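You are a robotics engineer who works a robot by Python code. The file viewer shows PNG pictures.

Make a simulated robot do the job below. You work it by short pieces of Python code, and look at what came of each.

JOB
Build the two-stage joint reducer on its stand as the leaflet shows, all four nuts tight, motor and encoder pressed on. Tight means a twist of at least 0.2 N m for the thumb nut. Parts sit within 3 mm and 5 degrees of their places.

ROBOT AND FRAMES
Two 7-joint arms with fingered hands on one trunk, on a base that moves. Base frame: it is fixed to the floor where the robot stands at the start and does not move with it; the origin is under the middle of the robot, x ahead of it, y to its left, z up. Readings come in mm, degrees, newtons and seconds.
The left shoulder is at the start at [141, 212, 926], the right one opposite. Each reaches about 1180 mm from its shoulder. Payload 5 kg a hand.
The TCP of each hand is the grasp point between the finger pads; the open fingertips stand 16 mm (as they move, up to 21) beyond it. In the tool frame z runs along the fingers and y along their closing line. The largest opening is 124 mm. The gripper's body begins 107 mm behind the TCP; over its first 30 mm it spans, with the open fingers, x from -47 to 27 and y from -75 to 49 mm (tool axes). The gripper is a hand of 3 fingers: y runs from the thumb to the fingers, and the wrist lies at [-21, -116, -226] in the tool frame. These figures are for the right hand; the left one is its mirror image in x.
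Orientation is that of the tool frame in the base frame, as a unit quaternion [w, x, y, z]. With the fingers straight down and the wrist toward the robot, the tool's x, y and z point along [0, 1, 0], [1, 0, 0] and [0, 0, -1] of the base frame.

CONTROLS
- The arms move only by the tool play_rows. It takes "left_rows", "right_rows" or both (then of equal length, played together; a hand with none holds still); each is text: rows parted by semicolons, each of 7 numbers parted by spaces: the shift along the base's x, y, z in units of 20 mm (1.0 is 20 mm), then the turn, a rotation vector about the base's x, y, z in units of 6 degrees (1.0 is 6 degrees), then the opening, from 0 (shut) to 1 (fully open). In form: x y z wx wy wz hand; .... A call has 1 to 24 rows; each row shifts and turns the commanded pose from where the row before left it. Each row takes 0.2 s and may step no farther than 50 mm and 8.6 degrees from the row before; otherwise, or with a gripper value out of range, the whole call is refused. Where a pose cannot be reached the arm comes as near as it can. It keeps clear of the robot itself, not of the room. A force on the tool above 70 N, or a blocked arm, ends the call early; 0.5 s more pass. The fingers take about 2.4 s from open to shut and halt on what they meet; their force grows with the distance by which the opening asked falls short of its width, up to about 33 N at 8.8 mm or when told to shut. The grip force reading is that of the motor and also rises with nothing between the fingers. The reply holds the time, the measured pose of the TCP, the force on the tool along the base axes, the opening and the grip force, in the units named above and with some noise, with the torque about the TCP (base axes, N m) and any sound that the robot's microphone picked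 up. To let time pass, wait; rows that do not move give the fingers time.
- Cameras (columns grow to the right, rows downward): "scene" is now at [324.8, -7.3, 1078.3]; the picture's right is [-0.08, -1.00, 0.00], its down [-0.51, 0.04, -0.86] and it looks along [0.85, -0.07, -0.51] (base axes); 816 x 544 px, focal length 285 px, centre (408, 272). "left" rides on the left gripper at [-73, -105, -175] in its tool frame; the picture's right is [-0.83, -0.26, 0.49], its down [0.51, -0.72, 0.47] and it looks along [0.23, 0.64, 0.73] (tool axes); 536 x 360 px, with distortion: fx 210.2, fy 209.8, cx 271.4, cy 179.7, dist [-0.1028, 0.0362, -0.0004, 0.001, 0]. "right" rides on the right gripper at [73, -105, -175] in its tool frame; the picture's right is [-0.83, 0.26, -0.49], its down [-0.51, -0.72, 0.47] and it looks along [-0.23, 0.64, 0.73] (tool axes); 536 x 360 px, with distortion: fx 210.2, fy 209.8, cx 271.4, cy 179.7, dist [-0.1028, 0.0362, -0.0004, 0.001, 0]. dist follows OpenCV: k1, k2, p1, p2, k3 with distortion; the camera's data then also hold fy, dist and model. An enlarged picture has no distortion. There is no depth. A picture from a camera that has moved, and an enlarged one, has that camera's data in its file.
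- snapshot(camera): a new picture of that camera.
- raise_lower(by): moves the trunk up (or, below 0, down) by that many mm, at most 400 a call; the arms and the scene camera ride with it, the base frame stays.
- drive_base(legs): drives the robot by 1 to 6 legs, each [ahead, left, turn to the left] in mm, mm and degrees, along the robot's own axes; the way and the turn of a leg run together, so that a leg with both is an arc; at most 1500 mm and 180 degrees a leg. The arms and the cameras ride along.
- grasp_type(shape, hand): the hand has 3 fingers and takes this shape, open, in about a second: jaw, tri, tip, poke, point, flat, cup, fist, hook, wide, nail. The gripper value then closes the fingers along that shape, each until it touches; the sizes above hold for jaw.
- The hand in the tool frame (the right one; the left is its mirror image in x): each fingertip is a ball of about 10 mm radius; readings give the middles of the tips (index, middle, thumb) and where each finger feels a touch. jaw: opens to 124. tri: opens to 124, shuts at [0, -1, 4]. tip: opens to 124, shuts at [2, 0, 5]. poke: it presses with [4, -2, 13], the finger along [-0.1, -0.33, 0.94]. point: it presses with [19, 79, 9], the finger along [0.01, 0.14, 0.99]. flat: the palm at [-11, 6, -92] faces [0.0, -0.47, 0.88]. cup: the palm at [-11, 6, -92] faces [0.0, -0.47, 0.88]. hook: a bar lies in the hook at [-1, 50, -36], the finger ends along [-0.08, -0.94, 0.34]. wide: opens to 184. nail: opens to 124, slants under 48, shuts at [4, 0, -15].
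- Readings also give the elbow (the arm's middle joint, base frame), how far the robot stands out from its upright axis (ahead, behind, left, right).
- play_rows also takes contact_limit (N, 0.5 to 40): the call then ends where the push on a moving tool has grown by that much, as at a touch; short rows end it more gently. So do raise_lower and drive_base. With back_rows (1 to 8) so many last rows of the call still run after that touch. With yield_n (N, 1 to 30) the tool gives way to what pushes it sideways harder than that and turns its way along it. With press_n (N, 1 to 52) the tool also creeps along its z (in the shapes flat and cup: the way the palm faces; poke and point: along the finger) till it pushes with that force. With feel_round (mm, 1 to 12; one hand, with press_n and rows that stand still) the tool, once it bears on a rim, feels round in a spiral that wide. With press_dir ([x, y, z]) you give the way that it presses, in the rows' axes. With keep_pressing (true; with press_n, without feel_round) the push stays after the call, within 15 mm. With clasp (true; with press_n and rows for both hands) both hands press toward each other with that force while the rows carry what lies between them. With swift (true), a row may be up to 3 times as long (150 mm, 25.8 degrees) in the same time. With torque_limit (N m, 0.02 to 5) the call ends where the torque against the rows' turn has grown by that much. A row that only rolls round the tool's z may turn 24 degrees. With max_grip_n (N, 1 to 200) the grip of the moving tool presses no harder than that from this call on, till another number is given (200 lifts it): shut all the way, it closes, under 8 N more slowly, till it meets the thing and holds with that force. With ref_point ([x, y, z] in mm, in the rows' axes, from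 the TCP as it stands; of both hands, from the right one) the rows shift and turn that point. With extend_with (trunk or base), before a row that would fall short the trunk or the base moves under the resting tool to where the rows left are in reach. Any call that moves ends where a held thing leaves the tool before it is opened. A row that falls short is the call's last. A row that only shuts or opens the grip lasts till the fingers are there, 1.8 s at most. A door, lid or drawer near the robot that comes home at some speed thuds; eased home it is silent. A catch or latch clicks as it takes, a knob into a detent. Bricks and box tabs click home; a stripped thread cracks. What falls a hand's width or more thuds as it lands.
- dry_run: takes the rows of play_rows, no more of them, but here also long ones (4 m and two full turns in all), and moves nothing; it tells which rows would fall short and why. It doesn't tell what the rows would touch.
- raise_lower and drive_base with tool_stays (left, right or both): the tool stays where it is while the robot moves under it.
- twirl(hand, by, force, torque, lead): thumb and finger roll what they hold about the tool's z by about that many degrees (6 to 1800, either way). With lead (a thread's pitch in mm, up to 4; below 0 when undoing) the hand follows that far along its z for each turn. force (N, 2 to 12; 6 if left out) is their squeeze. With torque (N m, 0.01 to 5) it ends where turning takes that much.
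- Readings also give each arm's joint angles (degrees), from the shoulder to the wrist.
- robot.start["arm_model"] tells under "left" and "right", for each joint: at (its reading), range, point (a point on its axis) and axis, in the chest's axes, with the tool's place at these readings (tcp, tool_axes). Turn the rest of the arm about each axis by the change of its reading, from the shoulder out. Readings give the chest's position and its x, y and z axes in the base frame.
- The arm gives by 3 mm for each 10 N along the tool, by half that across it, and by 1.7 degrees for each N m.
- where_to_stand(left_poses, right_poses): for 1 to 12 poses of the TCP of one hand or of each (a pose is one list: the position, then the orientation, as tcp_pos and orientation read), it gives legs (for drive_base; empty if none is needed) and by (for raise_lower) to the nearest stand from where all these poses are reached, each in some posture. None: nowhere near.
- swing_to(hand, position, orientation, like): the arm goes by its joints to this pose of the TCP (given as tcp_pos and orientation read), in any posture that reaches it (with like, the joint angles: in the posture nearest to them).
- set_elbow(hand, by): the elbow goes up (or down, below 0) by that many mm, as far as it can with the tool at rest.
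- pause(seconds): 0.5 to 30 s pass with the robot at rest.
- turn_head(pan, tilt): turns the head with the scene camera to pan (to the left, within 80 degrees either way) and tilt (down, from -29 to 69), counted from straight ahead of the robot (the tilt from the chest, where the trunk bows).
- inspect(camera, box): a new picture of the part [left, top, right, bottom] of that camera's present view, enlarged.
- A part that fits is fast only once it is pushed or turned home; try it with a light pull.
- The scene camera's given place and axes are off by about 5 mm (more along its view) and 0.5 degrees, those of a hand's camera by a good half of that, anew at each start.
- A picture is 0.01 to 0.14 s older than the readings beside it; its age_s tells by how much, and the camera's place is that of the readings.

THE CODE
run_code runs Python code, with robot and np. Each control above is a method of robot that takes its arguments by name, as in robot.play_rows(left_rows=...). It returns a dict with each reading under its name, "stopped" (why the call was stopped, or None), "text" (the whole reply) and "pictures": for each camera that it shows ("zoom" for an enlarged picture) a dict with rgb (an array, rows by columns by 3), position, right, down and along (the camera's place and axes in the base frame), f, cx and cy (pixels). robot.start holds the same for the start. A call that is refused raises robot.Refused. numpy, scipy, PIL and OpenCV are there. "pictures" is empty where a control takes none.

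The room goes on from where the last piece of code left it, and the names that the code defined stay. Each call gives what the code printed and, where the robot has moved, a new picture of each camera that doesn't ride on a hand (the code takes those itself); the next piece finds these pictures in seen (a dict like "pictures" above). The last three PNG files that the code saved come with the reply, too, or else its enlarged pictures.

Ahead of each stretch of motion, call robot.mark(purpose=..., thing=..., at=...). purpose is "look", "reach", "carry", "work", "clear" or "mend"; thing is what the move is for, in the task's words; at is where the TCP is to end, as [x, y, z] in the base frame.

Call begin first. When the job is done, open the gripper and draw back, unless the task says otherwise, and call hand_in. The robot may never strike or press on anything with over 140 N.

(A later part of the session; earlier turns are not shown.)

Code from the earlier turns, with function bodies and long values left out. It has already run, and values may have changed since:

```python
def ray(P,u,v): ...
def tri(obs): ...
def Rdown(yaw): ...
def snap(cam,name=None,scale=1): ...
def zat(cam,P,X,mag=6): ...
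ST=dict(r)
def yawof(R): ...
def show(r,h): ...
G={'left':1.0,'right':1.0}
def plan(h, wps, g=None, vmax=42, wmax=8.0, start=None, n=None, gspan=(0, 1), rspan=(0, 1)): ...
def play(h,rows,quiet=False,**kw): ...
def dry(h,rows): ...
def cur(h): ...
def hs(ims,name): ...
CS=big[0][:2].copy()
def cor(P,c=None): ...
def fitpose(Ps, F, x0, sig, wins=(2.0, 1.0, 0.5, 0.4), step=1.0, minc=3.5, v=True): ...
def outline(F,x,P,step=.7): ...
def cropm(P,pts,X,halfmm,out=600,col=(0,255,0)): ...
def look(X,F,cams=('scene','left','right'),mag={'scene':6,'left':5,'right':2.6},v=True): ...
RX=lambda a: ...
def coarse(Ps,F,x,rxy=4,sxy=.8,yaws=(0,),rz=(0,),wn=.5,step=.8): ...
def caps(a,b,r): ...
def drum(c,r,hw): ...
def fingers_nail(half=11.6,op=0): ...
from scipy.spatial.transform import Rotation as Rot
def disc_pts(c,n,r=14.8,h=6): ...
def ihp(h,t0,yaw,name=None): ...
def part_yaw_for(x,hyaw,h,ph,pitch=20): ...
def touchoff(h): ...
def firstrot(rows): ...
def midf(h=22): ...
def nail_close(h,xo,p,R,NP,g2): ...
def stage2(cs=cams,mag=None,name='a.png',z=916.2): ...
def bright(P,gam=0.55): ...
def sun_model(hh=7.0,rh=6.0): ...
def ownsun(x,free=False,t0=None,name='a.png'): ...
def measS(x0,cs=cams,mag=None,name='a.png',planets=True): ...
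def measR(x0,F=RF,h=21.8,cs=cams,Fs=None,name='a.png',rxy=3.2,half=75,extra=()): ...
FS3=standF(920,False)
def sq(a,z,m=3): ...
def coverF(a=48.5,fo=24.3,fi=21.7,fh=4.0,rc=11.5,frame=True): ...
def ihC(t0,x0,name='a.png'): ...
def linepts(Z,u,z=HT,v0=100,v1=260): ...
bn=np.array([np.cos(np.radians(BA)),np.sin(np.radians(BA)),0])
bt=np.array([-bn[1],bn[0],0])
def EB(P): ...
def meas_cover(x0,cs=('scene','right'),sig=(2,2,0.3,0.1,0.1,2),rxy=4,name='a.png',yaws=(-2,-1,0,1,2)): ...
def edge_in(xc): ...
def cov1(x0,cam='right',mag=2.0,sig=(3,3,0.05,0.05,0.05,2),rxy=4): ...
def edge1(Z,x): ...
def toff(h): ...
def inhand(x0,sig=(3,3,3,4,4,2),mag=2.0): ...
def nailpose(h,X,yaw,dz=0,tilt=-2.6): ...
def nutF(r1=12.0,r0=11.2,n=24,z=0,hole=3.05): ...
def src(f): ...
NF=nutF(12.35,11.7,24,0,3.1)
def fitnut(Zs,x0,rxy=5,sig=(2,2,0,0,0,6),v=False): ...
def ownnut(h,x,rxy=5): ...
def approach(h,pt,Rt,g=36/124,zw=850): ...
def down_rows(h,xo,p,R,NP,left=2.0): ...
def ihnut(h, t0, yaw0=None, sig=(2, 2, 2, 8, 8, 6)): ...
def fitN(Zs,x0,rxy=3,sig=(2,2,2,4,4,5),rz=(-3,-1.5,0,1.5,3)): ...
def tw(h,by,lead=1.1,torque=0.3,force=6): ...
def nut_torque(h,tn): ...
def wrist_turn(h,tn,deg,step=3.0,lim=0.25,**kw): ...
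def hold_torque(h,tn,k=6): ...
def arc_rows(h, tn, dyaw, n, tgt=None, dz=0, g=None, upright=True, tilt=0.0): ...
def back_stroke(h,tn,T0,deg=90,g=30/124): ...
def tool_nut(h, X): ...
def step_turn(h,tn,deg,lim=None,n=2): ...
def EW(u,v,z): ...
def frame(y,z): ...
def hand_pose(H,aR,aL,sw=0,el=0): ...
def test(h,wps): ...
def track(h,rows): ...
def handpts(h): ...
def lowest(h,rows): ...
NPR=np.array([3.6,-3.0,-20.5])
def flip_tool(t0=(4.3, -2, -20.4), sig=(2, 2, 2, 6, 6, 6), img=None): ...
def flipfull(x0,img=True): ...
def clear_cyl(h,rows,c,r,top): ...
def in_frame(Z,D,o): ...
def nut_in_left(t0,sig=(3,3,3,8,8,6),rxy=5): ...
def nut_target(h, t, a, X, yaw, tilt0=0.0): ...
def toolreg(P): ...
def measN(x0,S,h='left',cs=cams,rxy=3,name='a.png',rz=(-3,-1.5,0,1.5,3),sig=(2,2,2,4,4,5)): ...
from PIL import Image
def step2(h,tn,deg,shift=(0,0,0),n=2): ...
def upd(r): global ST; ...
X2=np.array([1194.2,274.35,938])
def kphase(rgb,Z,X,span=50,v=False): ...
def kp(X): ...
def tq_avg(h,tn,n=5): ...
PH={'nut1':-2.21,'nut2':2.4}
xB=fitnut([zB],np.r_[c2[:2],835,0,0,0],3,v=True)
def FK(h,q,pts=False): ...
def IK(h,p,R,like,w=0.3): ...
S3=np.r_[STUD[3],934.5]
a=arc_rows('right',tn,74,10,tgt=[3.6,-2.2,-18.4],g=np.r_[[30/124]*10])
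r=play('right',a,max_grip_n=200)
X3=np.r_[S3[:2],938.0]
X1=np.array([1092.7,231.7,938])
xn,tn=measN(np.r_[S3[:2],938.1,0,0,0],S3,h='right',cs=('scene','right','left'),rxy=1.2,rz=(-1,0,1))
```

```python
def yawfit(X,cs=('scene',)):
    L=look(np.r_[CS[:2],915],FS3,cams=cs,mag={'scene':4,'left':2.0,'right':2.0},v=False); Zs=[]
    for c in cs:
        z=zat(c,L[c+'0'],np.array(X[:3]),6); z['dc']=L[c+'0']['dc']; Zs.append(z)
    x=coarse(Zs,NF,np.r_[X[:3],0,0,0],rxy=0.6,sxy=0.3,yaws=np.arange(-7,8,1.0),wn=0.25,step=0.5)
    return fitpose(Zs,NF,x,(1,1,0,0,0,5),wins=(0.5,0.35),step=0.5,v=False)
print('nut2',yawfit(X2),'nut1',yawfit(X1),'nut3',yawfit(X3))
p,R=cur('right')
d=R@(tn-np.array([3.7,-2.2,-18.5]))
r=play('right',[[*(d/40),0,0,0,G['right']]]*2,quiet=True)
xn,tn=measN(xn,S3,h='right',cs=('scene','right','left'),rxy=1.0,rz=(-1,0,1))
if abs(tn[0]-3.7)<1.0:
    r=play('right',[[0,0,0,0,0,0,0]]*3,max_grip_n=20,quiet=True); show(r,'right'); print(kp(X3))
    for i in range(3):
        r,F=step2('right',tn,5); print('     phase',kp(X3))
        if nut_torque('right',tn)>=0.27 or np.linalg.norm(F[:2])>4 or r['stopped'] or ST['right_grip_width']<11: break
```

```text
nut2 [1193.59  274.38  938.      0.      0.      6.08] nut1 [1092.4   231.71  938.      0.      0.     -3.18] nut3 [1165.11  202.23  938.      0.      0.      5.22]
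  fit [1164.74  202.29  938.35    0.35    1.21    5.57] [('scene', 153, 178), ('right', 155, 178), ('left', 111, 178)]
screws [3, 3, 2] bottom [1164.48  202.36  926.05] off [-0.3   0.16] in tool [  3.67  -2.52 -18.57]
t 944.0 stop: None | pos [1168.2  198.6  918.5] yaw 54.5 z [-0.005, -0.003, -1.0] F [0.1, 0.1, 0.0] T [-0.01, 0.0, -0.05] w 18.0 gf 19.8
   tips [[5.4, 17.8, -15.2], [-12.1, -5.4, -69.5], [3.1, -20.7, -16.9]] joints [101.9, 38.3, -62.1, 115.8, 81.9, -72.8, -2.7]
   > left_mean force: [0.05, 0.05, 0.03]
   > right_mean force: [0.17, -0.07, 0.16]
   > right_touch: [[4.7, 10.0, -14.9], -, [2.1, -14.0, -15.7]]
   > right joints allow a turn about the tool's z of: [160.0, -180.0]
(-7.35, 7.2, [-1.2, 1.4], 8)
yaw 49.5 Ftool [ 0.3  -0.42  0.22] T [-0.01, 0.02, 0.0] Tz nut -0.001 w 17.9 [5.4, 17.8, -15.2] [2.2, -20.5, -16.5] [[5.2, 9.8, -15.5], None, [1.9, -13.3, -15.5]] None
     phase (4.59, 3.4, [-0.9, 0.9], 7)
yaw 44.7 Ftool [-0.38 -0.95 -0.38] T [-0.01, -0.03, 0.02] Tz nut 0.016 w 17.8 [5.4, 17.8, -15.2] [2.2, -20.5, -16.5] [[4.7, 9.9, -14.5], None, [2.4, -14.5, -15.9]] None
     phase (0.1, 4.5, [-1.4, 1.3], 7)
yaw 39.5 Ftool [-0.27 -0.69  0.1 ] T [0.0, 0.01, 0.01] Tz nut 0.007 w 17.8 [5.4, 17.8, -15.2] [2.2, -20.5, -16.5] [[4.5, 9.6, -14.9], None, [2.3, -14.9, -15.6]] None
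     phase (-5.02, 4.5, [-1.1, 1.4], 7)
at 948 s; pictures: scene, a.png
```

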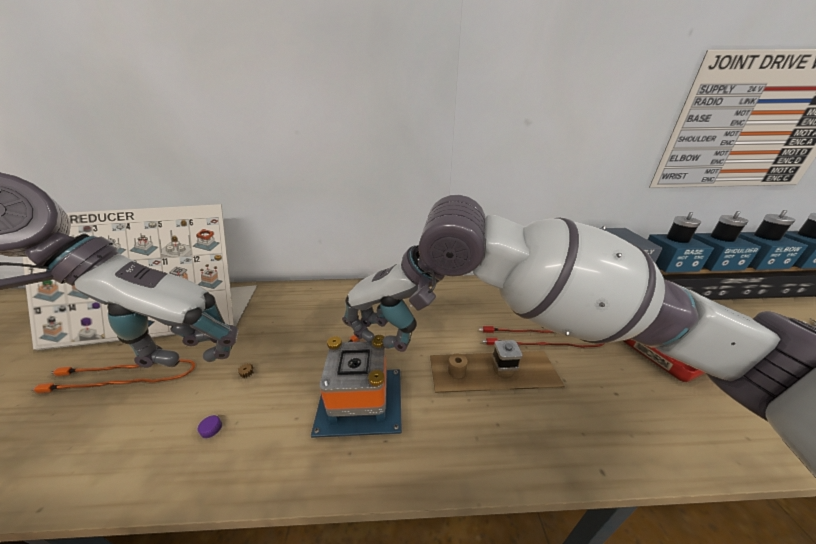

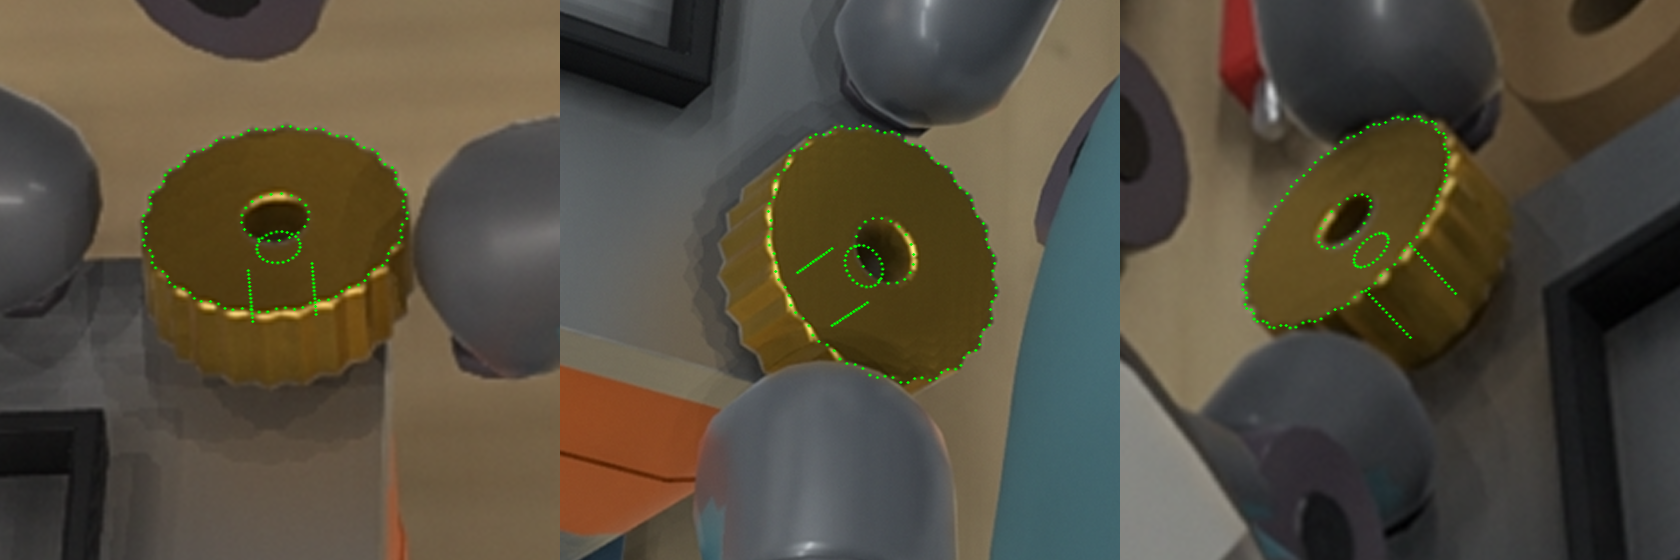

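```python
def stroke(h,tn,deg,lim=0.1,per=5):
    n=int(np.ceil(deg/per)); a=arc_rows(h,tn,-deg,n,g=G[h],upright=False)
    a=np.vstack([a,[[0,0,0,0,0,0,G[h]]]*2])
    r=play(h,a,quiet=True,torque_limit=lim); p,R=cur(h); F=R.T@np.array(ST.get(h+'_mean force',ST[h+'_ft_force']))
    print('yaw',round(yawof(R),1),'Ftool',F,'T',ST[h+'_ft_torque'],'Tz nut',round(nut_torque(h,tn),3),'w',ST[h+'_grip_width'],ST[h+'_fingertips'][0],ST[h+'_fingertips'][2],r['stopped'])
    return r,F
tn=np.array([3.7,-2.4,-18.5])
r,F=stroke('right',tn,37,lim=0.12)
xn,tn_=measN(xn,S3,h='right',cs=('right','left'),rxy=1.0,rz=(-1,0,1))
```

```text
yaw 2.6 Ftool [ 1.65 -4.59 -0.37] T [-0.05, -0.04, 0.04] Tz nut 0.027 w 17.5 [4.6, 15.5, -15.3] [2.5, -22.2, -16.8] None
  fit [1164.99  202.14  937.86    1.34    0.38    2.52] [('right', 122, 138), ('left', 104, 144)]
screws [3, 2] bottom [1164.91  202.43  925.57] off [0.13 0.23] in tool [  4.4   -2.72 -18.05]
at 955 s; pictures: scene, a.png
```

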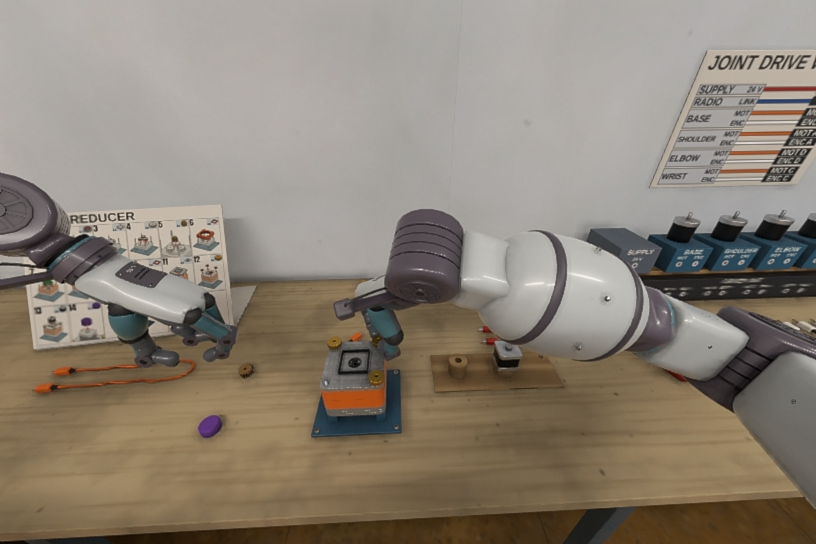

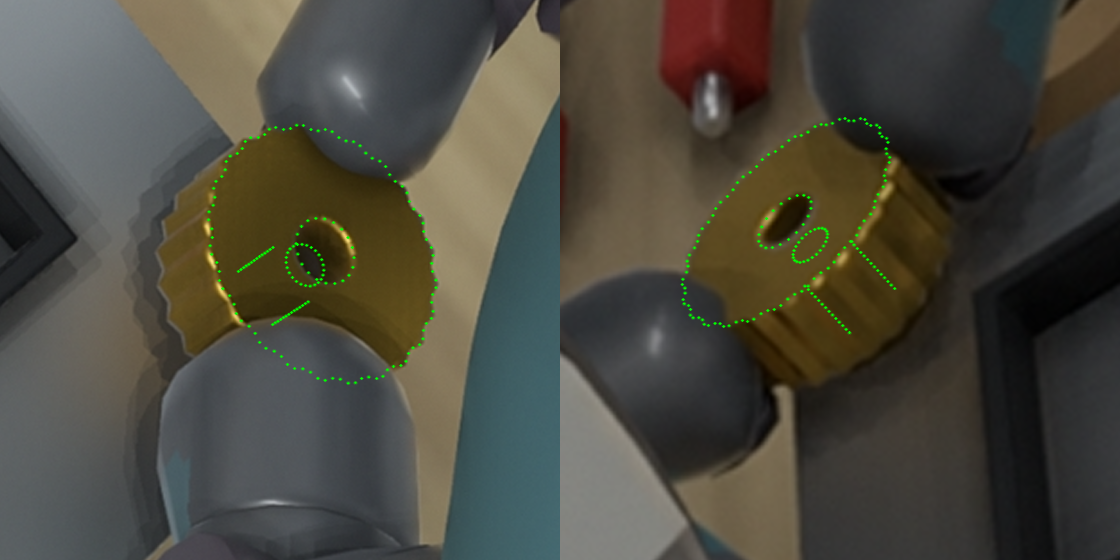

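```python
r=play('right',[[0,0,0,0,0,0,29/124]],max_grip_n=200,quiet=True)
a=arc_rows('right',tn,63,8,g=29/124,upright=False)
r=play('right',a,quiet=True)
xn,tn_=measN(xn,S3,h='right',cs=('scene','right','left'),rxy=1.0,rz=(-1,0,1))
print(kp(X3),yawof(cur('right')[1]))
```

```text
fit [1164.53  202.34  938.48    0.15    1.25    2.44] [('scene', 134, 180), ('right', 155, 177), ('left', 109, 172)]
screws [3, 2, 2] bottom [1164.26  202.37  926.18] off [-0.51  0.17] in tool [  4.71  -2.6  -17.64]
(2.78, 4.6, [-1.6, 1.5], 7) 65.57019685813553
at 959 s; pictures: scene, a.png
```

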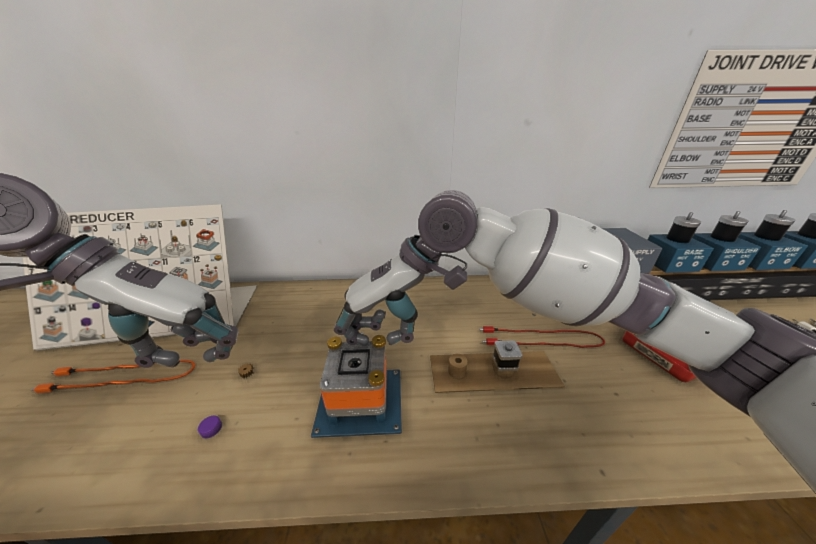

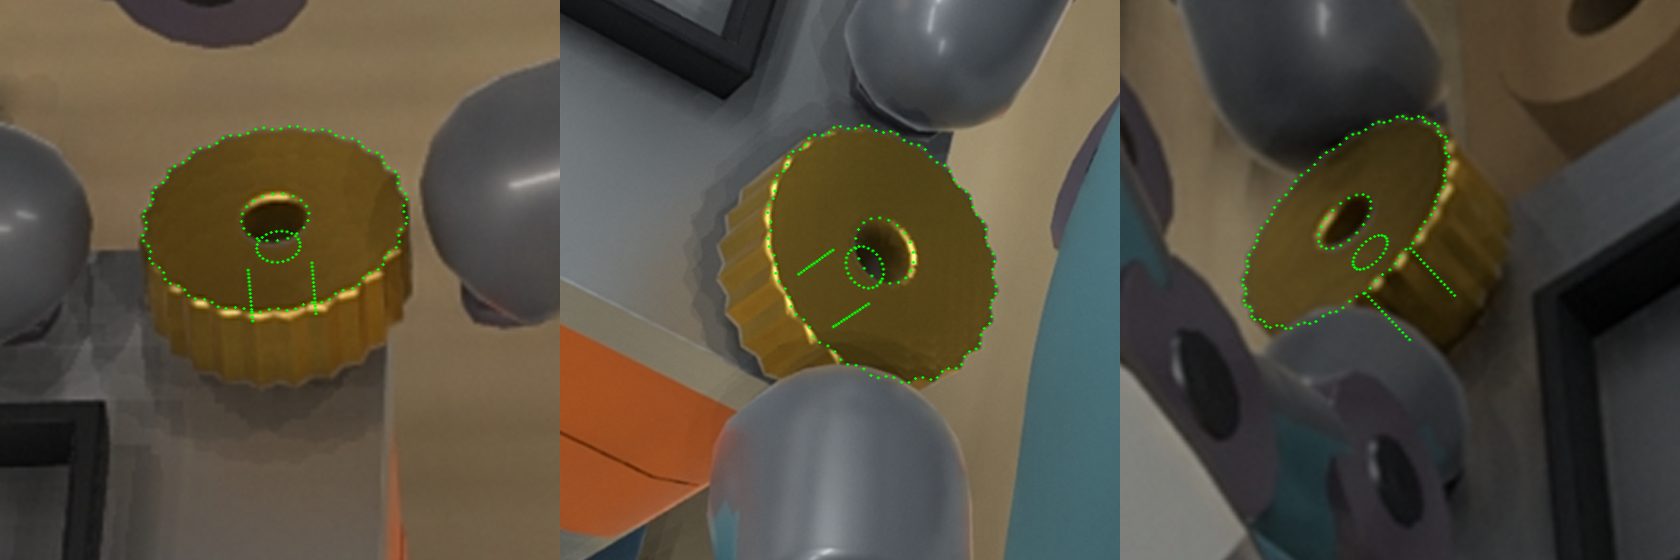

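```python
p,R=cur('right')
d=R@(tn_-np.array([3.9,-2.4,-18.3]))
r=play('right',[[*(d/20),0,0,0,G['right']]],quiet=True)
r=play('right',[[0,0,0,0,0,0,0]]*3,max_grip_n=20,quiet=True); print(ST['right_mean force'],ST['right_grip_width'],ST['right_touch'],kp(X3))
tn=np.array([3.8,-2.4,-18.3])
for i in range(3):
    r,F=stroke('right',tn,15,lim=0.15); print('    ',kp(X3))
    if r['stopped'] or nut_torque('right',tn)>0.09 or np.linalg.norm(F[:2])>5: break
Image.fromarray(zat('scene',snap('scene'),X3,6)['rgb']).save('a.png')
```

```text
[0.23, 0.2, 0.17] 17.7 [[4.9, 11.9, -15.1], None, [3.4, -12.9, -17.5]] (4.35, 9.1, [-1.2, 1.5], 8)
yaw 50.7 Ftool [ 1.36  2.3  -0.06] T [-0.04, 0.02, 0.02] Tz nut 0.032 w 17.6 [5.0, 16.6, -14.6] [2.2, -21.5, -16.6] None
     (7.22, 8.2, [-1.2, 1.4], 8)
yaw 35.7 Ftool [ 2.74  1.24 -0.15] T [-0.06, -0.02, 0.04] Tz nut 0.051 w 17.1 [5.0, 16.6, -14.6] [2.2, -21.5, -16.6] None
     (-6.9, 6.0, [-1.1, 1.7], 7)
yaw 20.8 Ftool [ 3.55 -1.57  0.32] T [-0.04, -0.03, 0.06] Tz nut 0.063 w 16.7 [5.0, 16.6, -14.6] [2.8, -22.6, -17.4] None
     (-5.69, 6.0, [-1.4, 2.3], 7)
at 965 s; pictures: scene, a.png
```

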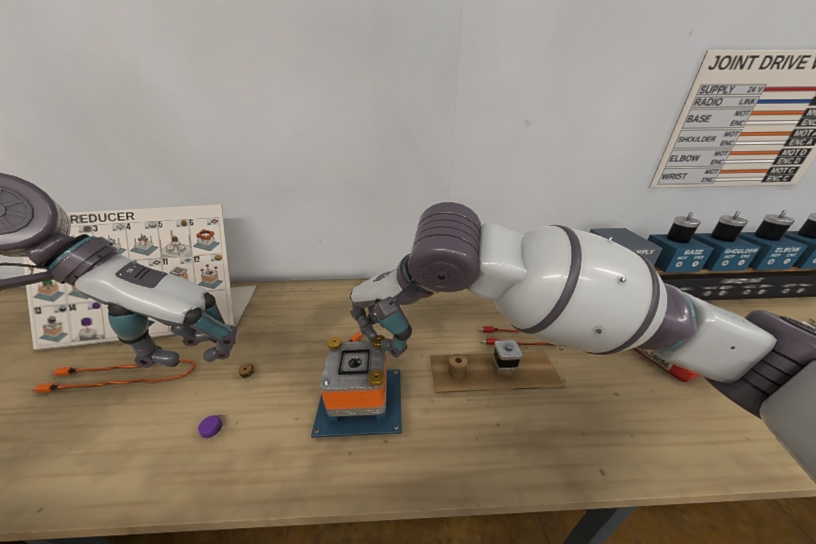

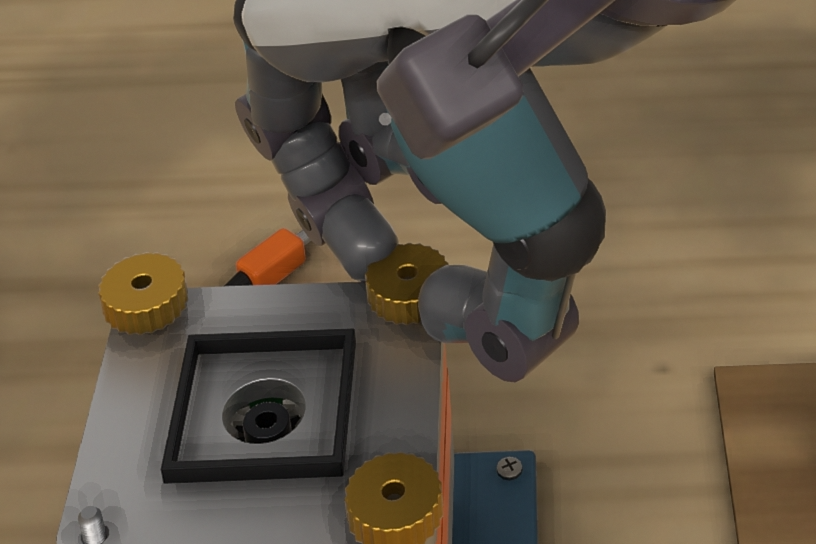

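```python
r,F=step2('right',tn,9,shift=(0.3,-0.4,0),n=2)
if np.linalg.norm(F[:2])<6: r,F=step2('right',tn,9,shift=(0.0,-0.4,0),n=2)
print(tq_avg('right',tn,2))
xn,tn_=measN(xn,S3,h='right',cs=('right','left'),rxy=1.0,rz=(-1,0,1))
```

```text
yaw 11.7 Ftool [ 1.4  -0.71 -0.53] T [0.0, -0.04, 0.11] Tz nut 0.111 w 16.7 [5.0, 16.6, -14.6] [1.4, -22.1, -17.2] [[4.7, 9.9, -15.3], None, [3.1, -14.8, -16.1]] None
yaw 2.6 Ftool [ 2.68  1.45 -0.2 ] T [0.0, -0.01, 0.09] Tz nut 0.102 w 16.7 [5.0, 16.6, -14.6] [1.5, -21.0, -16.8] [[3.7, 10.3, -14.8], None, [2.8, -14.7, -16.6]] None
([0.12, 0.13], 0.128)
  fit [1164.71  202.48  938.08    1.33    0.29    9.1 ] [('right', 116, 140), ('left', 109, 152)]
screws [3, 2] bottom [1164.65  202.77  925.78] off [-0.13  0.57] in tool [  4.24  -2.56 -18.83]
at 968 s; pictures: scene, a.png
```

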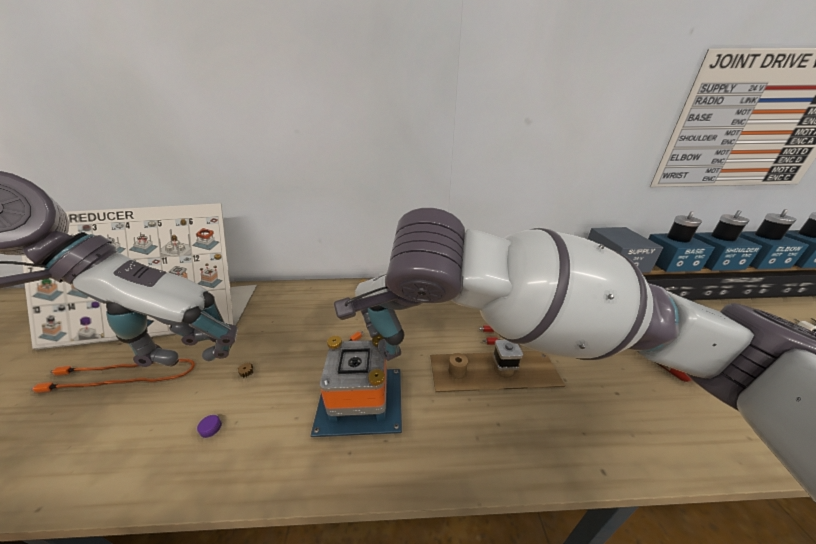

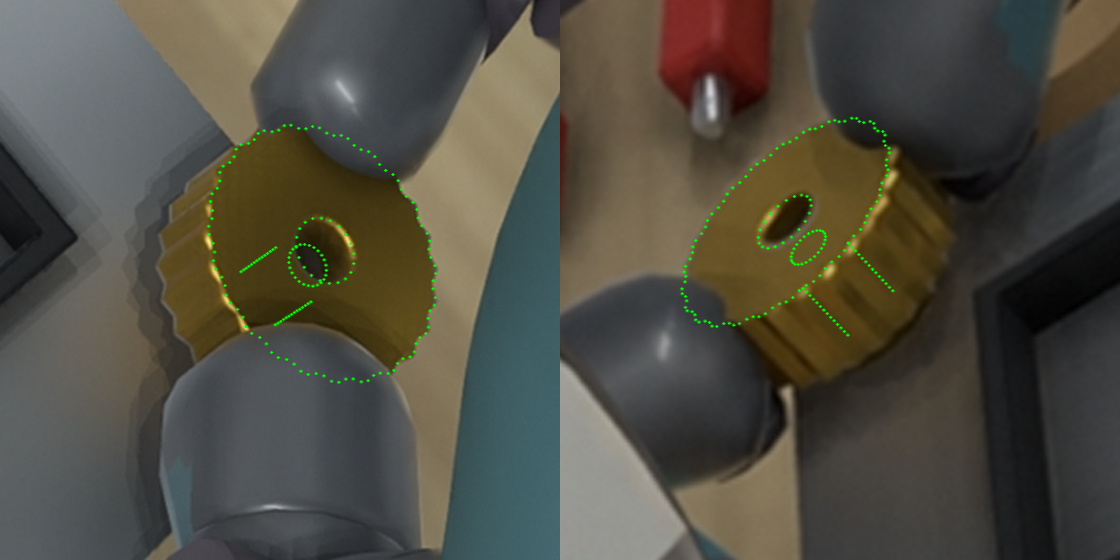

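```python
r=play('right',[[0,0,0,0,0,0,29/124]],max_grip_n=200,quiet=True)
a=arc_rows('right',tn,66,8,tgt=tn+[0.0,-0.5,0],g=29/124,upright=False)
r=play('right',a,quiet=True)
xn,tn_=measN(xn,S3,h='right',cs=('scene','right','left'),rxy=1.0,rz=(-1,0,1))
print(kp(X3),yawof(cur('right')[1]))
```

```text
fit [1164.77  202.1   938.12    0.36    1.24   10.05] [('scene', 147, 180), ('right', 156, 176), ('left', 107, 165)]
screws [3, 2, 2] bottom [1164.51  202.18  925.82] off [-0.27 -0.01] in tool [  3.3   -2.1  -18.91]
(-5.01, 8.5, [-1.3, 1.6], 8) 68.7382269384822
at 971 s; pictures: scene, a.png
```

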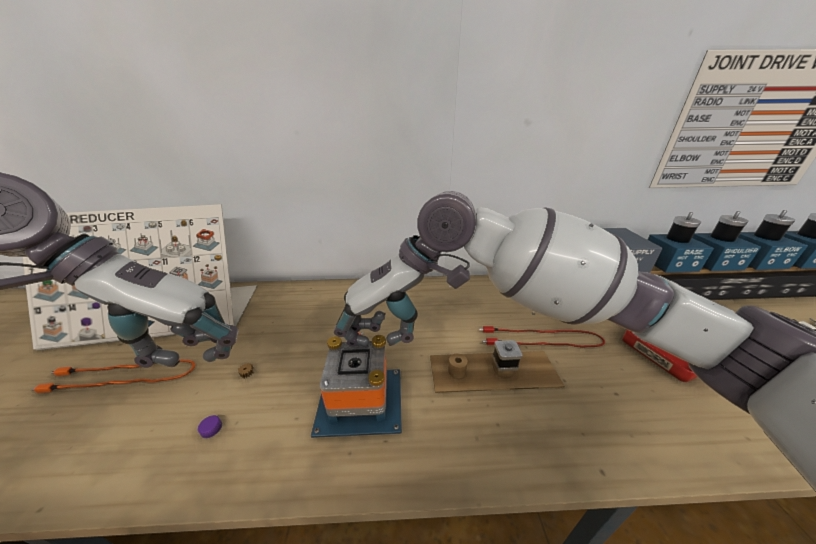

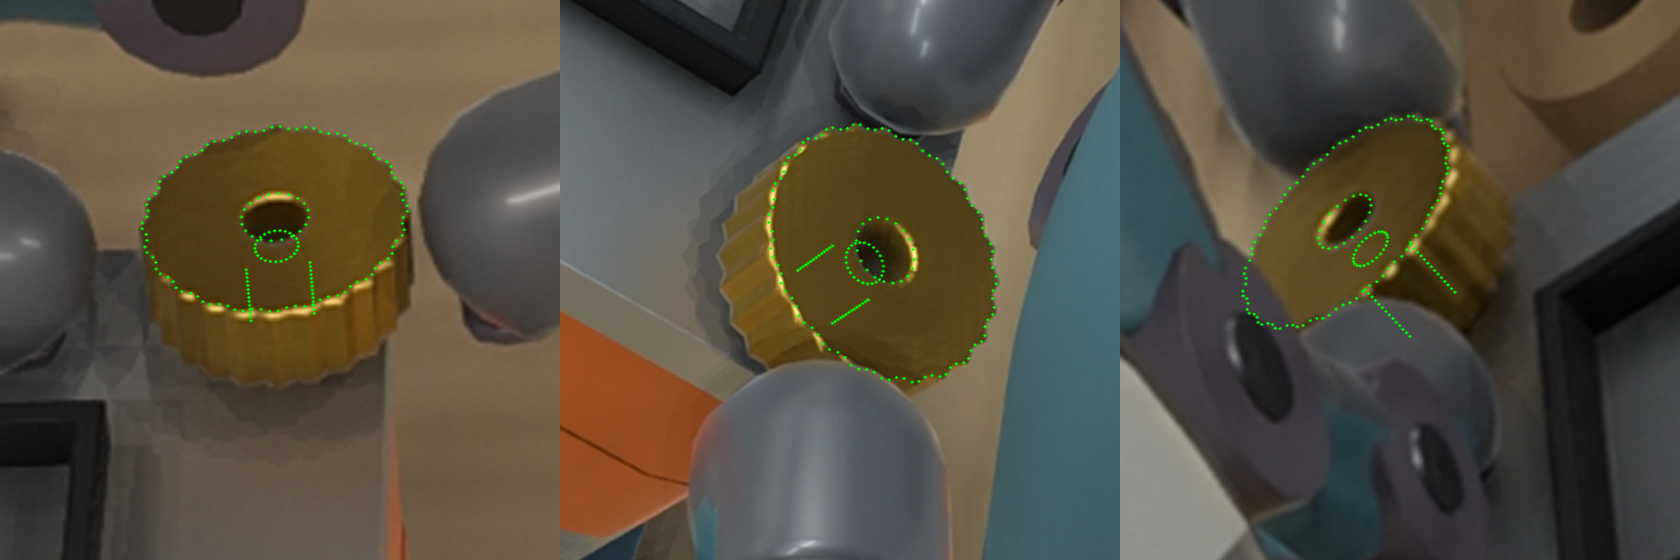

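```python
r=play('right',[[0,0,0,0,0,0,0]]*3,max_grip_n=24,quiet=True); print(ST['right_mean force'],ST['right_grip_width'],ST['right_touch'],kp(X3))
tn=np.array([3.4,-2.1,-18.8])
for i in range(5):
    r,F=step2('right',tn,7,shift=(0.1*F[0]*(i>0),0.12*F[1]*(i>0),0)); print('    ',kp(X3))
    if r['stopped'] or nut_torque('right',tn)>0.27 or np.linalg.norm(F[:2])>5: break
Image.fromarray(zat('scene',snap('scene'),X3,6)['rgb']).save('a.png')
```

```text
[0.41, -0.81, -0.02] 17.3 [[6.4, 11.2, -14.9], None, [3.2, -14.2, -16.8]] (-3.96, 4.2, [-1.2, 1.9], 7)
yaw 61.9 Ftool [-0.84  1.12 -0.06] T [0.04, -0.01, 0.07] Tz nut 0.072 w 17.2 [6.3, 16.8, -14.9] [1.1, -21.8, -17.1] [[5.1, 11.1, -14.9], None, [2.1, -13.3, -17.0]] None
     (-4.94, 4.9, [-0.8, 1.9], 7)
yaw 55.0 Ftool [-0.17 -0.91 -0.32] T [0.03, -0.04, 0.16] Tz nut 0.157 w 17.1 [6.3, 16.8, -14.9] [1.1, -21.8, -17.1] [[4.5, 11.6, -14.6], None, [2.1, -12.9, -16.5]] None
     (6.81, 5.5, [-1.1, 1.8], 7)
yaw 48.0 Ftool [ 0.22 -0.67 -0.43] T [0.03, -0.03, 0.17] Tz nut 0.168 w 17.3 [6.3, 16.8, -14.9] [1.1, -21.8, -17.1] [[5.3, 11.5, -15.0], None, [3.2, -13.0, -16.2]] None
     (-0.47, 3.6, [-1.5, 2.0], 7)
yaw 40.7 Ftool [-0.12 -0.75  0.19] T [0.0, 0.01, 0.25] Tz nut 0.247 w 17.2 [6.3, 16.8, -14.9] [1.1, -21.8, -17.1] [[5.2, 10.6, -15.0], None, [3.7, -13.7, -16.5]] None
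     (-6.35, 7.0, [-0.9, 1.9], 8)
yaw 33.8 Ftool [-0.33 -1.07 -0.29] T [0.08, 0.0, 0.26] Tz nut 0.256 w 17.3 [6.3, 16.8, -14.9] [2.4, -21.6, -16.8] [[5.6, 10.5, -14.5], None, [4.4, -14.0, -16.5]] None
     (3.73, 3.7, [-1.0, 2.0], 7)
at 978 s; pictures: scene, a.png
```

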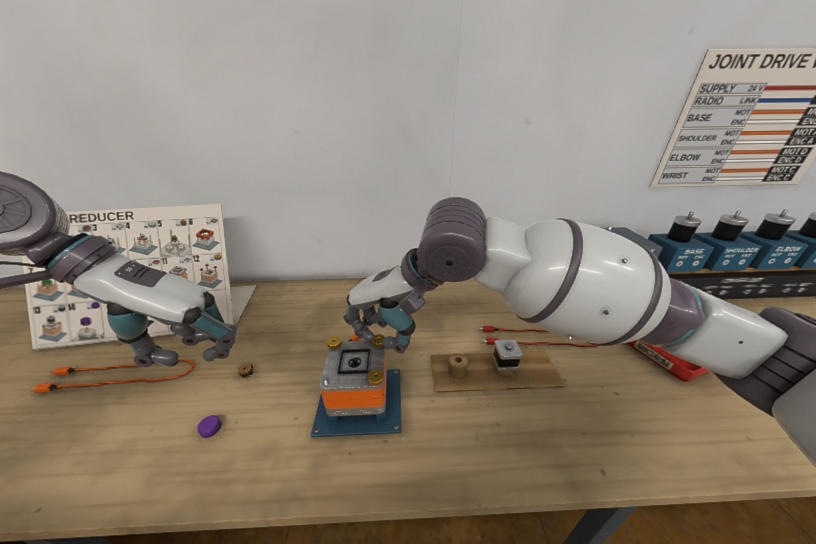

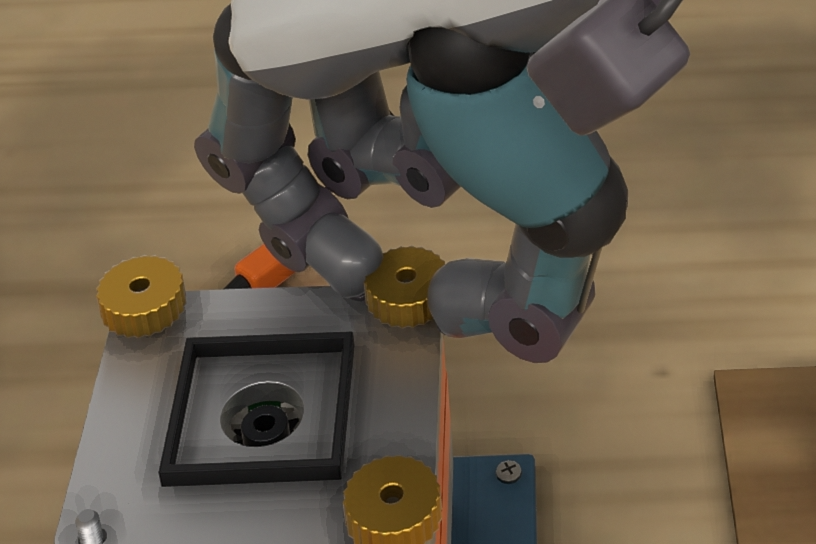

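```python
r=play('right',[[0,0,0,0,0,0,0]]*2,max_grip_n=30,quiet=True)
print(ST['right_finger_force'],ST['right_grip_width'],nut_torque('right',tn),ST['right_fingertips'])
for i in range(2):
    r,F=step2('right',tn,5); print('    ',kp(X3))
    if r['stopped'] or nut_torque('right',tn)>0.31 or nut_torque('right',tn)<0.2 or np.linalg.norm(F[:2])>4: break
r=play('right',[[0,0,0,0,0,0,33/124]],max_grip_n=200,quiet=True)
print(kp(X3),yawfit(X3))
Image.fromarray(zat('scene',snap('scene'),X3,6)['rgb']).save('a.png')
```

```text
29.7 17.3 0.2498183214507855 [[5.4, 16.3, -15.7], [-12.4, -3.1, -71.0], [2.4, -21.6, -16.8]]
yaw 29.3 Ftool [ 0.22 -0.86 -0.27] T [0.0, 0.02, 0.32] Tz nut 0.318 w 17.3 [5.4, 16.3, -15.7] [2.4, -21.6, -16.8] [[3.3, 11.3, -14.6], None, [2.5, -13.9, -16.8]] None
     (-0.9, 4.4, [-1.1, 2.3], 7)
(-1.95, 5.6, [-1.6, 1.6], 7) [1165.    202.2   938.      0.      0.     -2.05]
at 981 s; pictures: scene, a.png
```

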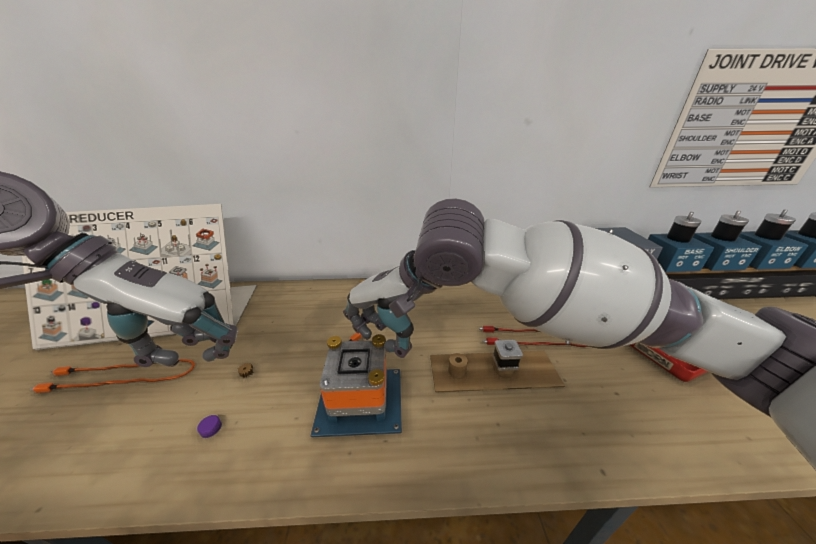

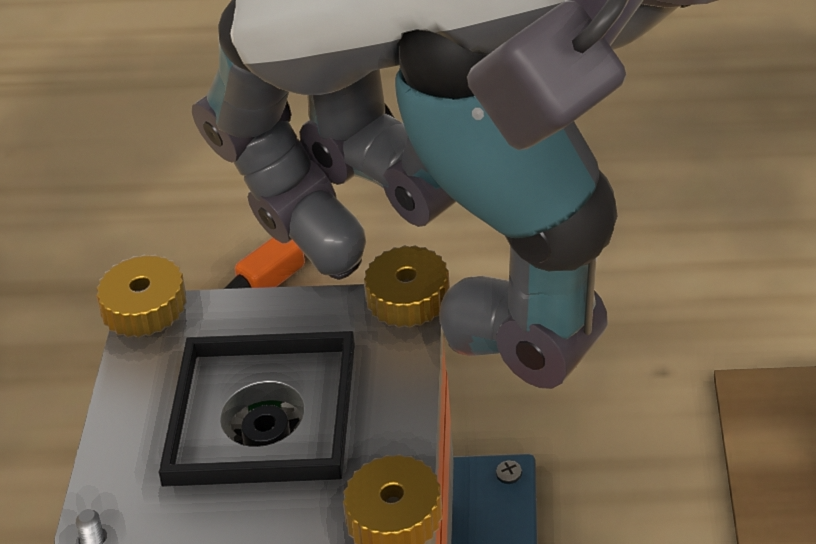

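```python
PH['nut3']=-2.0
P=snap('scene'); L=look(np.r_[CS[:2],915],FS3,cams=('scene',),mag=4,v=False)
zB=zat('scene',L['scene0'],xB[:3],6); zB['dc']=L['scene0']['dc']
xB=fitnut([zB],xB,5,v=True); print(xB,EB(xB))
pts=np.array([EW(u,v,823) for u in (594,) for v in np.arange(400,600,3.0)])
im=cropm(zB,np.vstack([outline(NF,xB,zB,1),pts]),xB[:3],80,900); hs([im],'a.png')
HP=handpts('right')
def tiltpose(X,yaw,tl,NP):
    Rg=Rot.from_rotvec(np.r_[bt[:2],0]*np.radians(-tl)).as_matrix()@Rdown(yaw)@RX(-2.6)
    return Rg
for yaw in (60,68,76):
    for tl in (10,14,18,22):
        Rg=tiltpose(xB[:3],yaw,tl,NPR)
        C=xB[:3]-[0,0,3.5]; pg=C-Rg@np.array([3.6,-3,-17.0])
        W_=HP@Rg.T+pg; u=np.array([EB(w)[0] for w in W_])
        print(yaw,tl,'fingers',(594-u[:14].max()).round(),'mid',(594-u[14:22].max()).round(),'body',(594-u[22:30].max()).round(),'wrist',(594-u[30:36].max()).round(),'minz',W_[:,2].min().round(1),np.round(Rg[:,2],2))
```

```text
fit [1511.76  133.52  835.      0.      0.      7.31] [('scene', 32, 69)]
[1511.76  133.52  835.      0.      0.      7.31] [555.51 492.08 835.  ]
60 10 fingers 15.0 mid -6.0 body -1.0 wrist 13.0 minz 813.9 [ 0.18 -0.03 -0.98]
60 14 fingers 15.0 mid -5.0 body 6.0 wrist 28.0 minz 812.6 [ 0.25 -0.05 -0.97]
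60 18 fingers 15.0 mid -3.0 body 13.0 wrist 42.0 minz 811.4 [ 0.31 -0.08 -0.95]
60 22 fingers 15.0 mid -1.0 body 20.0 wrist 57.0 minz 810.3 [ 0.37 -0.1  -0.92]
68 10 fingers 20.0 mid 0.0 body 4.0 wrist -5.0 minz 815.5 [ 0.18 -0.02 -0.98]
68 14 fingers 19.0 mid 2.0 body 10.0 wrist 10.0 minz 814.8 [ 0.24 -0.05 -0.97]
68 18 fingers 18.0 mid 3.0 body 17.0 wrist 26.0 minz 814.1 [ 0.3  -0.07 -0.95]
68 22 fingers 18.0 mid 5.0 body 24.0 wrist 41.0 minz 813.6 [ 0.36 -0.1  -0.93]
76 10 fingers 11.0 mid 2.0 body -6.0 wrist -21.0 minz 817.0 [ 0.17 -0.02 -0.98]
76 14 fingers 10.0 mid 4.0 body 0.0 wrist -5.0 minz 817.0 [ 0.24 -0.05 -0.97]
76 18 fingers 10.0 mid 5.0 body 7.0 wrist 10.0 minz 817.0 [ 0.3  -0.07 -0.95]
76 22 fingers 10.0 mid 7.0 body 15.0 wrist 26.0 minz 816.8 [ 0.36 -0.1  -0.93]
at 981 s; pictures: a.png
```

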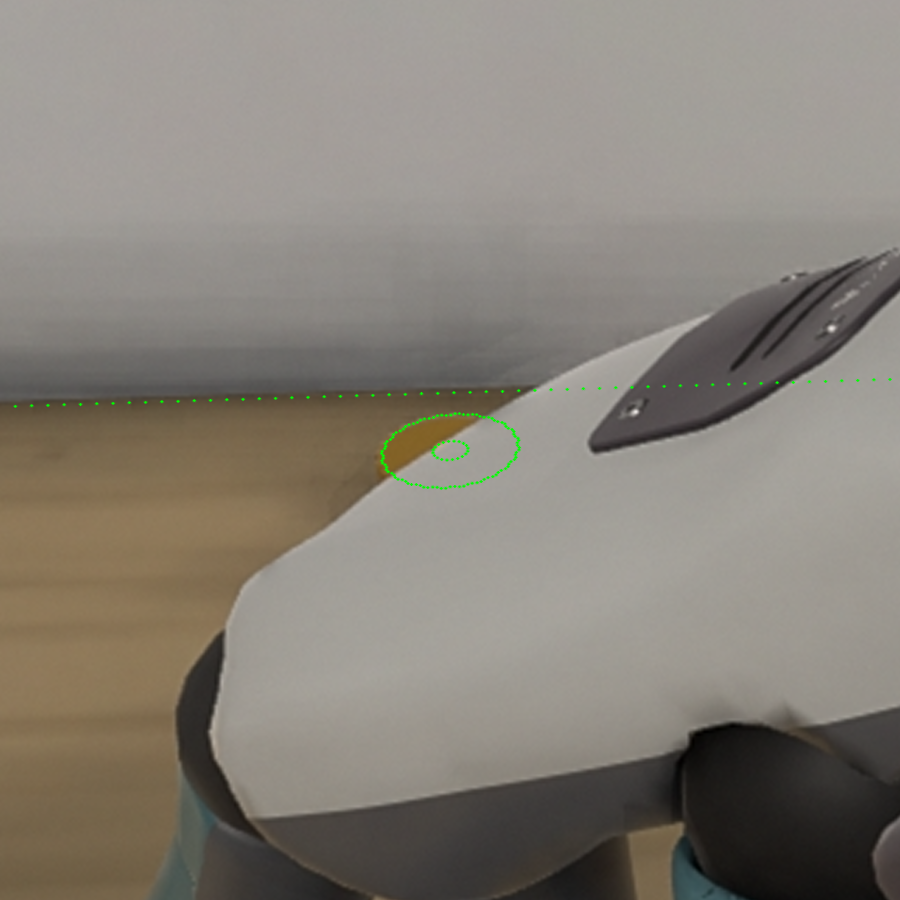

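```python
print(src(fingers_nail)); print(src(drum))
# side views of the right hand with the model drawn in
P=snap('scene'); p,R=cur('right'); Z1=zat('scene',P,p+R@np.array([0,-15,-30.]),6)
P2=snap('left'); Z2=zat('left',P2,p+R@np.array([0,-15,-30.]),6)
Image.fromarray(Z1['rgb']).save('a.png'); Image.fromarray(Z2['rgb']).save('b.png')
```

```text
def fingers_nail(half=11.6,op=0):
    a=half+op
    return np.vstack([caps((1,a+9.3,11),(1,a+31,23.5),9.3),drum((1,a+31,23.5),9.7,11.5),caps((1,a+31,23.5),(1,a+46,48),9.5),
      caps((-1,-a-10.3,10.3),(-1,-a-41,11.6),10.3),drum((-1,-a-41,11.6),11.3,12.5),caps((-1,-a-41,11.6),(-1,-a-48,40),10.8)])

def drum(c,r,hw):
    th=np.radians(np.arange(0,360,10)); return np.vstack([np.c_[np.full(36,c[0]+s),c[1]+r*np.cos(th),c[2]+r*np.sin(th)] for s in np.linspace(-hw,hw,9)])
at 981 s; pictures: a.png, b.png
```

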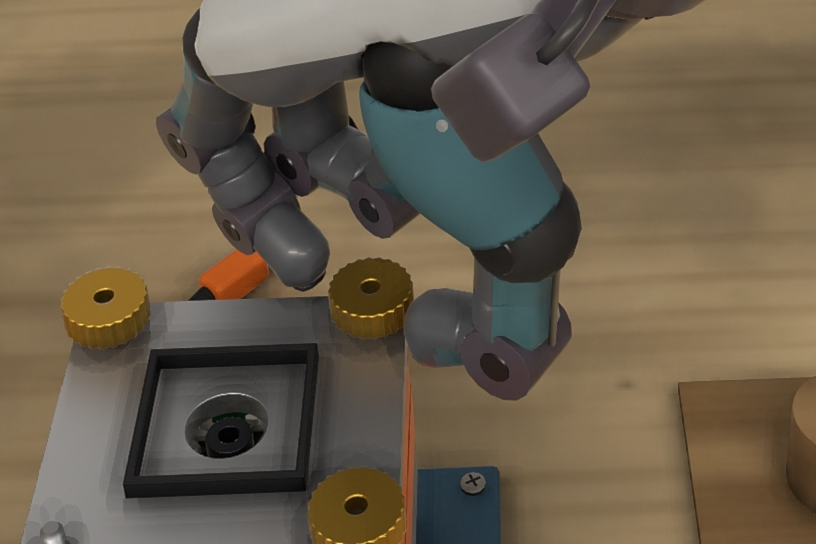

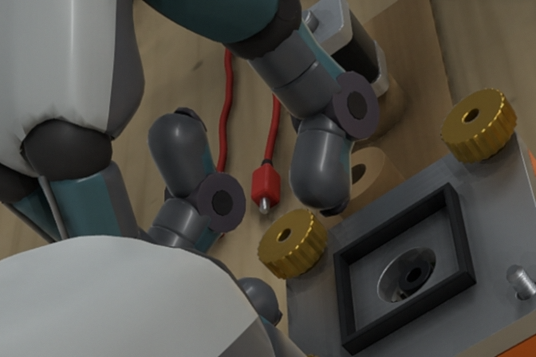

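```python
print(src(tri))
L=look(np.r_[CS[:2],915],FS3,cams=('scene','left','right'),mag={'scene':4,'left':2.0,'right':2.0},v=False)
Z1['dc']=L['scene0']['dc']; Z2['dc']=L['left0']['dc']; p,R=toolreg(L['right0'])
def tri2(obs):
    A=np.zeros((3,3)); b=np.zeros(3); rs=[]
    for Z,u,v in obs:
        o,d=ray(cor(Z),u,v); d=d/np.linalg.norm(d); M=np.eye(3)-np.outer(d,d); A+=M; b+=M@o; rs.append((o,M))
    X=np.linalg.solve(A,b); return X,[round(float(np.linalg.norm(M@(X-o))),2) for o,M in rs]
X,e=tri2([(Z1,494,367),(Z2,357,103)]); print('hub',R.T@(X-p),e, ST['right_fingertips'])
X,e=tri2([(Z1,369,209),(Z2,222,203)]); print('mid dip hub',R.T@(X-p),e)
Rg=tiltpose(xB[:3],66,13,NPR); pg=xB[:3]-[0,0,3.5]-Rg@np.array([3.6,-3,-17.0])
q,e=IK('right',pg,Rg,np.array(ST['right_joint angles'])); print(q,e)
_,_,J=FK('right',q,True); print([EB(j).round() for j in J[3:]])
```

```text
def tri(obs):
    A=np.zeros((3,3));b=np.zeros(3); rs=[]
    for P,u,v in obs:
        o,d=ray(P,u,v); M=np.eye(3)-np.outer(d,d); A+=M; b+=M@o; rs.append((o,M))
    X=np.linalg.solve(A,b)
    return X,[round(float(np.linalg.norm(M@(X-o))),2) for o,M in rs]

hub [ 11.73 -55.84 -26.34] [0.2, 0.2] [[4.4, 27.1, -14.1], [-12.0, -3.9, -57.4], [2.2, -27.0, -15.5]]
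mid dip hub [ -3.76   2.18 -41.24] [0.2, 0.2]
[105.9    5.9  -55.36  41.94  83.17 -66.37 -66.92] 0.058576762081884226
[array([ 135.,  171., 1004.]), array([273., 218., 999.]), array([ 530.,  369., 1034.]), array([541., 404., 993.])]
at 981 s; pictures: 4639_zoom.png, 4640_zoom.png, 4641_zoom.png
```

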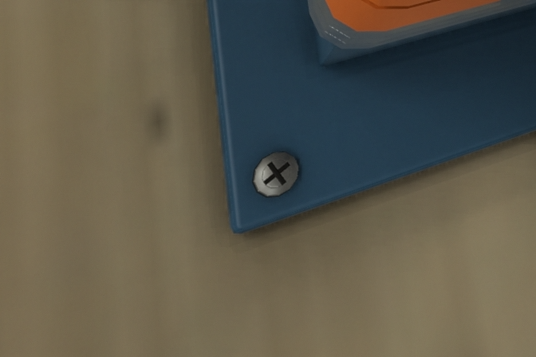

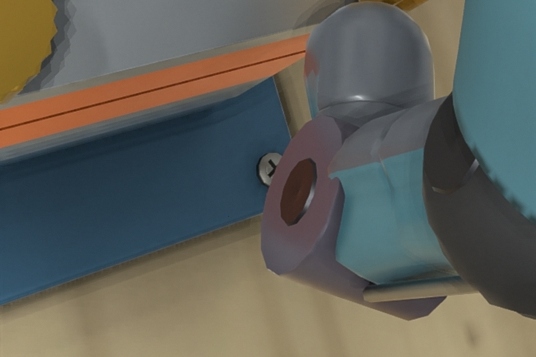

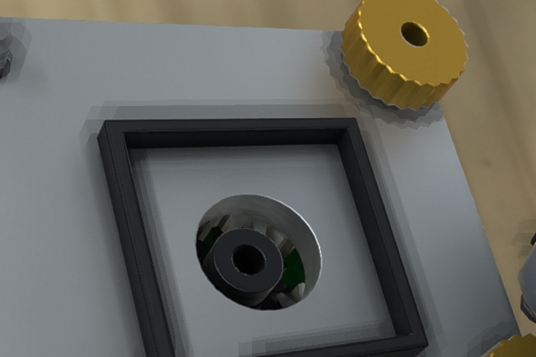

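```python
def tiltpose(yaw,tl,rx): return Rot.from_rotvec(np.r_[bt[:2],0]*np.radians(-tl)).as_matrix()@Rdown(yaw)@RX(rx)
Rg=tiltpose(66,13,-1.2)
NB=np.array([3.6,-3.0,-16.3])   # where the disc's mid-height (3.6 below its top) should lie in the tool
xB[:2]=[1512.3,133.0]
pg=xB[:3]-[0,0,3.6]-Rg@NB
robot.mark(purpose='reach',thing='fourth thumb nut, by the wall',at=list(pg))
pre=pg-Rg[:,2]*42-np.r_[bn[:2],0]*14
p,R=cur('right')
a=plan('right',[(p+[0,0,26],None),(p+[45,-10,42],None),(pre+[-60,15,45],None),(pre,Rg)],g=36/124,rspan=(0.15,0.9))
HP=handpts('right')
print(len(a),[int(594-max(EB(w)[0] for w in HP@R_.T+p_)) for p_,R_ in track('right',a)],lowest('right',a))
if dry('right',a):
    r=play('right',a)
    xo,p,R,im=ownnut('right',xB,rxy=7)
    P0=snap('right'); z=zat('right',P0,xo[:3],2.5)
    pts=np.array([EW(594,v,823) for v in np.arange(380,620,3.0)])
    hs([im,cropm(z,pts,xo[:3],90,500)],'a.png')
```

```text
14 [312, 312, 298, 262, 231, 201, 171, 141, 111, 83, 58, 38, 26, 22] [930, 946, 960, 965, 961, 953, 944, 932, 918, 905, 888, 871, 860, 857]
t 983.8 stop: None | pos [1496.3  137.6  858.2] yaw 66.1 z [0.217, -0.069, -0.974] F [-0.8, 1.3, -0.3] T [0.0, 0.04, 0.0] w 34.8 gf 0.0
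   tips [[3.9, 26.6, -14.1], [-11.9, -4.5, -57.1], [3.1, -29.7, -16.3]] joints [109.2, 11.4, -63.5, 52.4, 87.5, -65.8, -58.1]
   > right joints allow a turn about the tool's z of: [180.0, -30.0]
  fit [1509.28  133.8   835.      0.      0.      7.33] [('right', 76, 81)]
right nut [1509.28  133.8   835.      0.      0.      7.33] in tool [-7.61 -0.95 24.02]
at 984 s; pictures: scene, a.png
```

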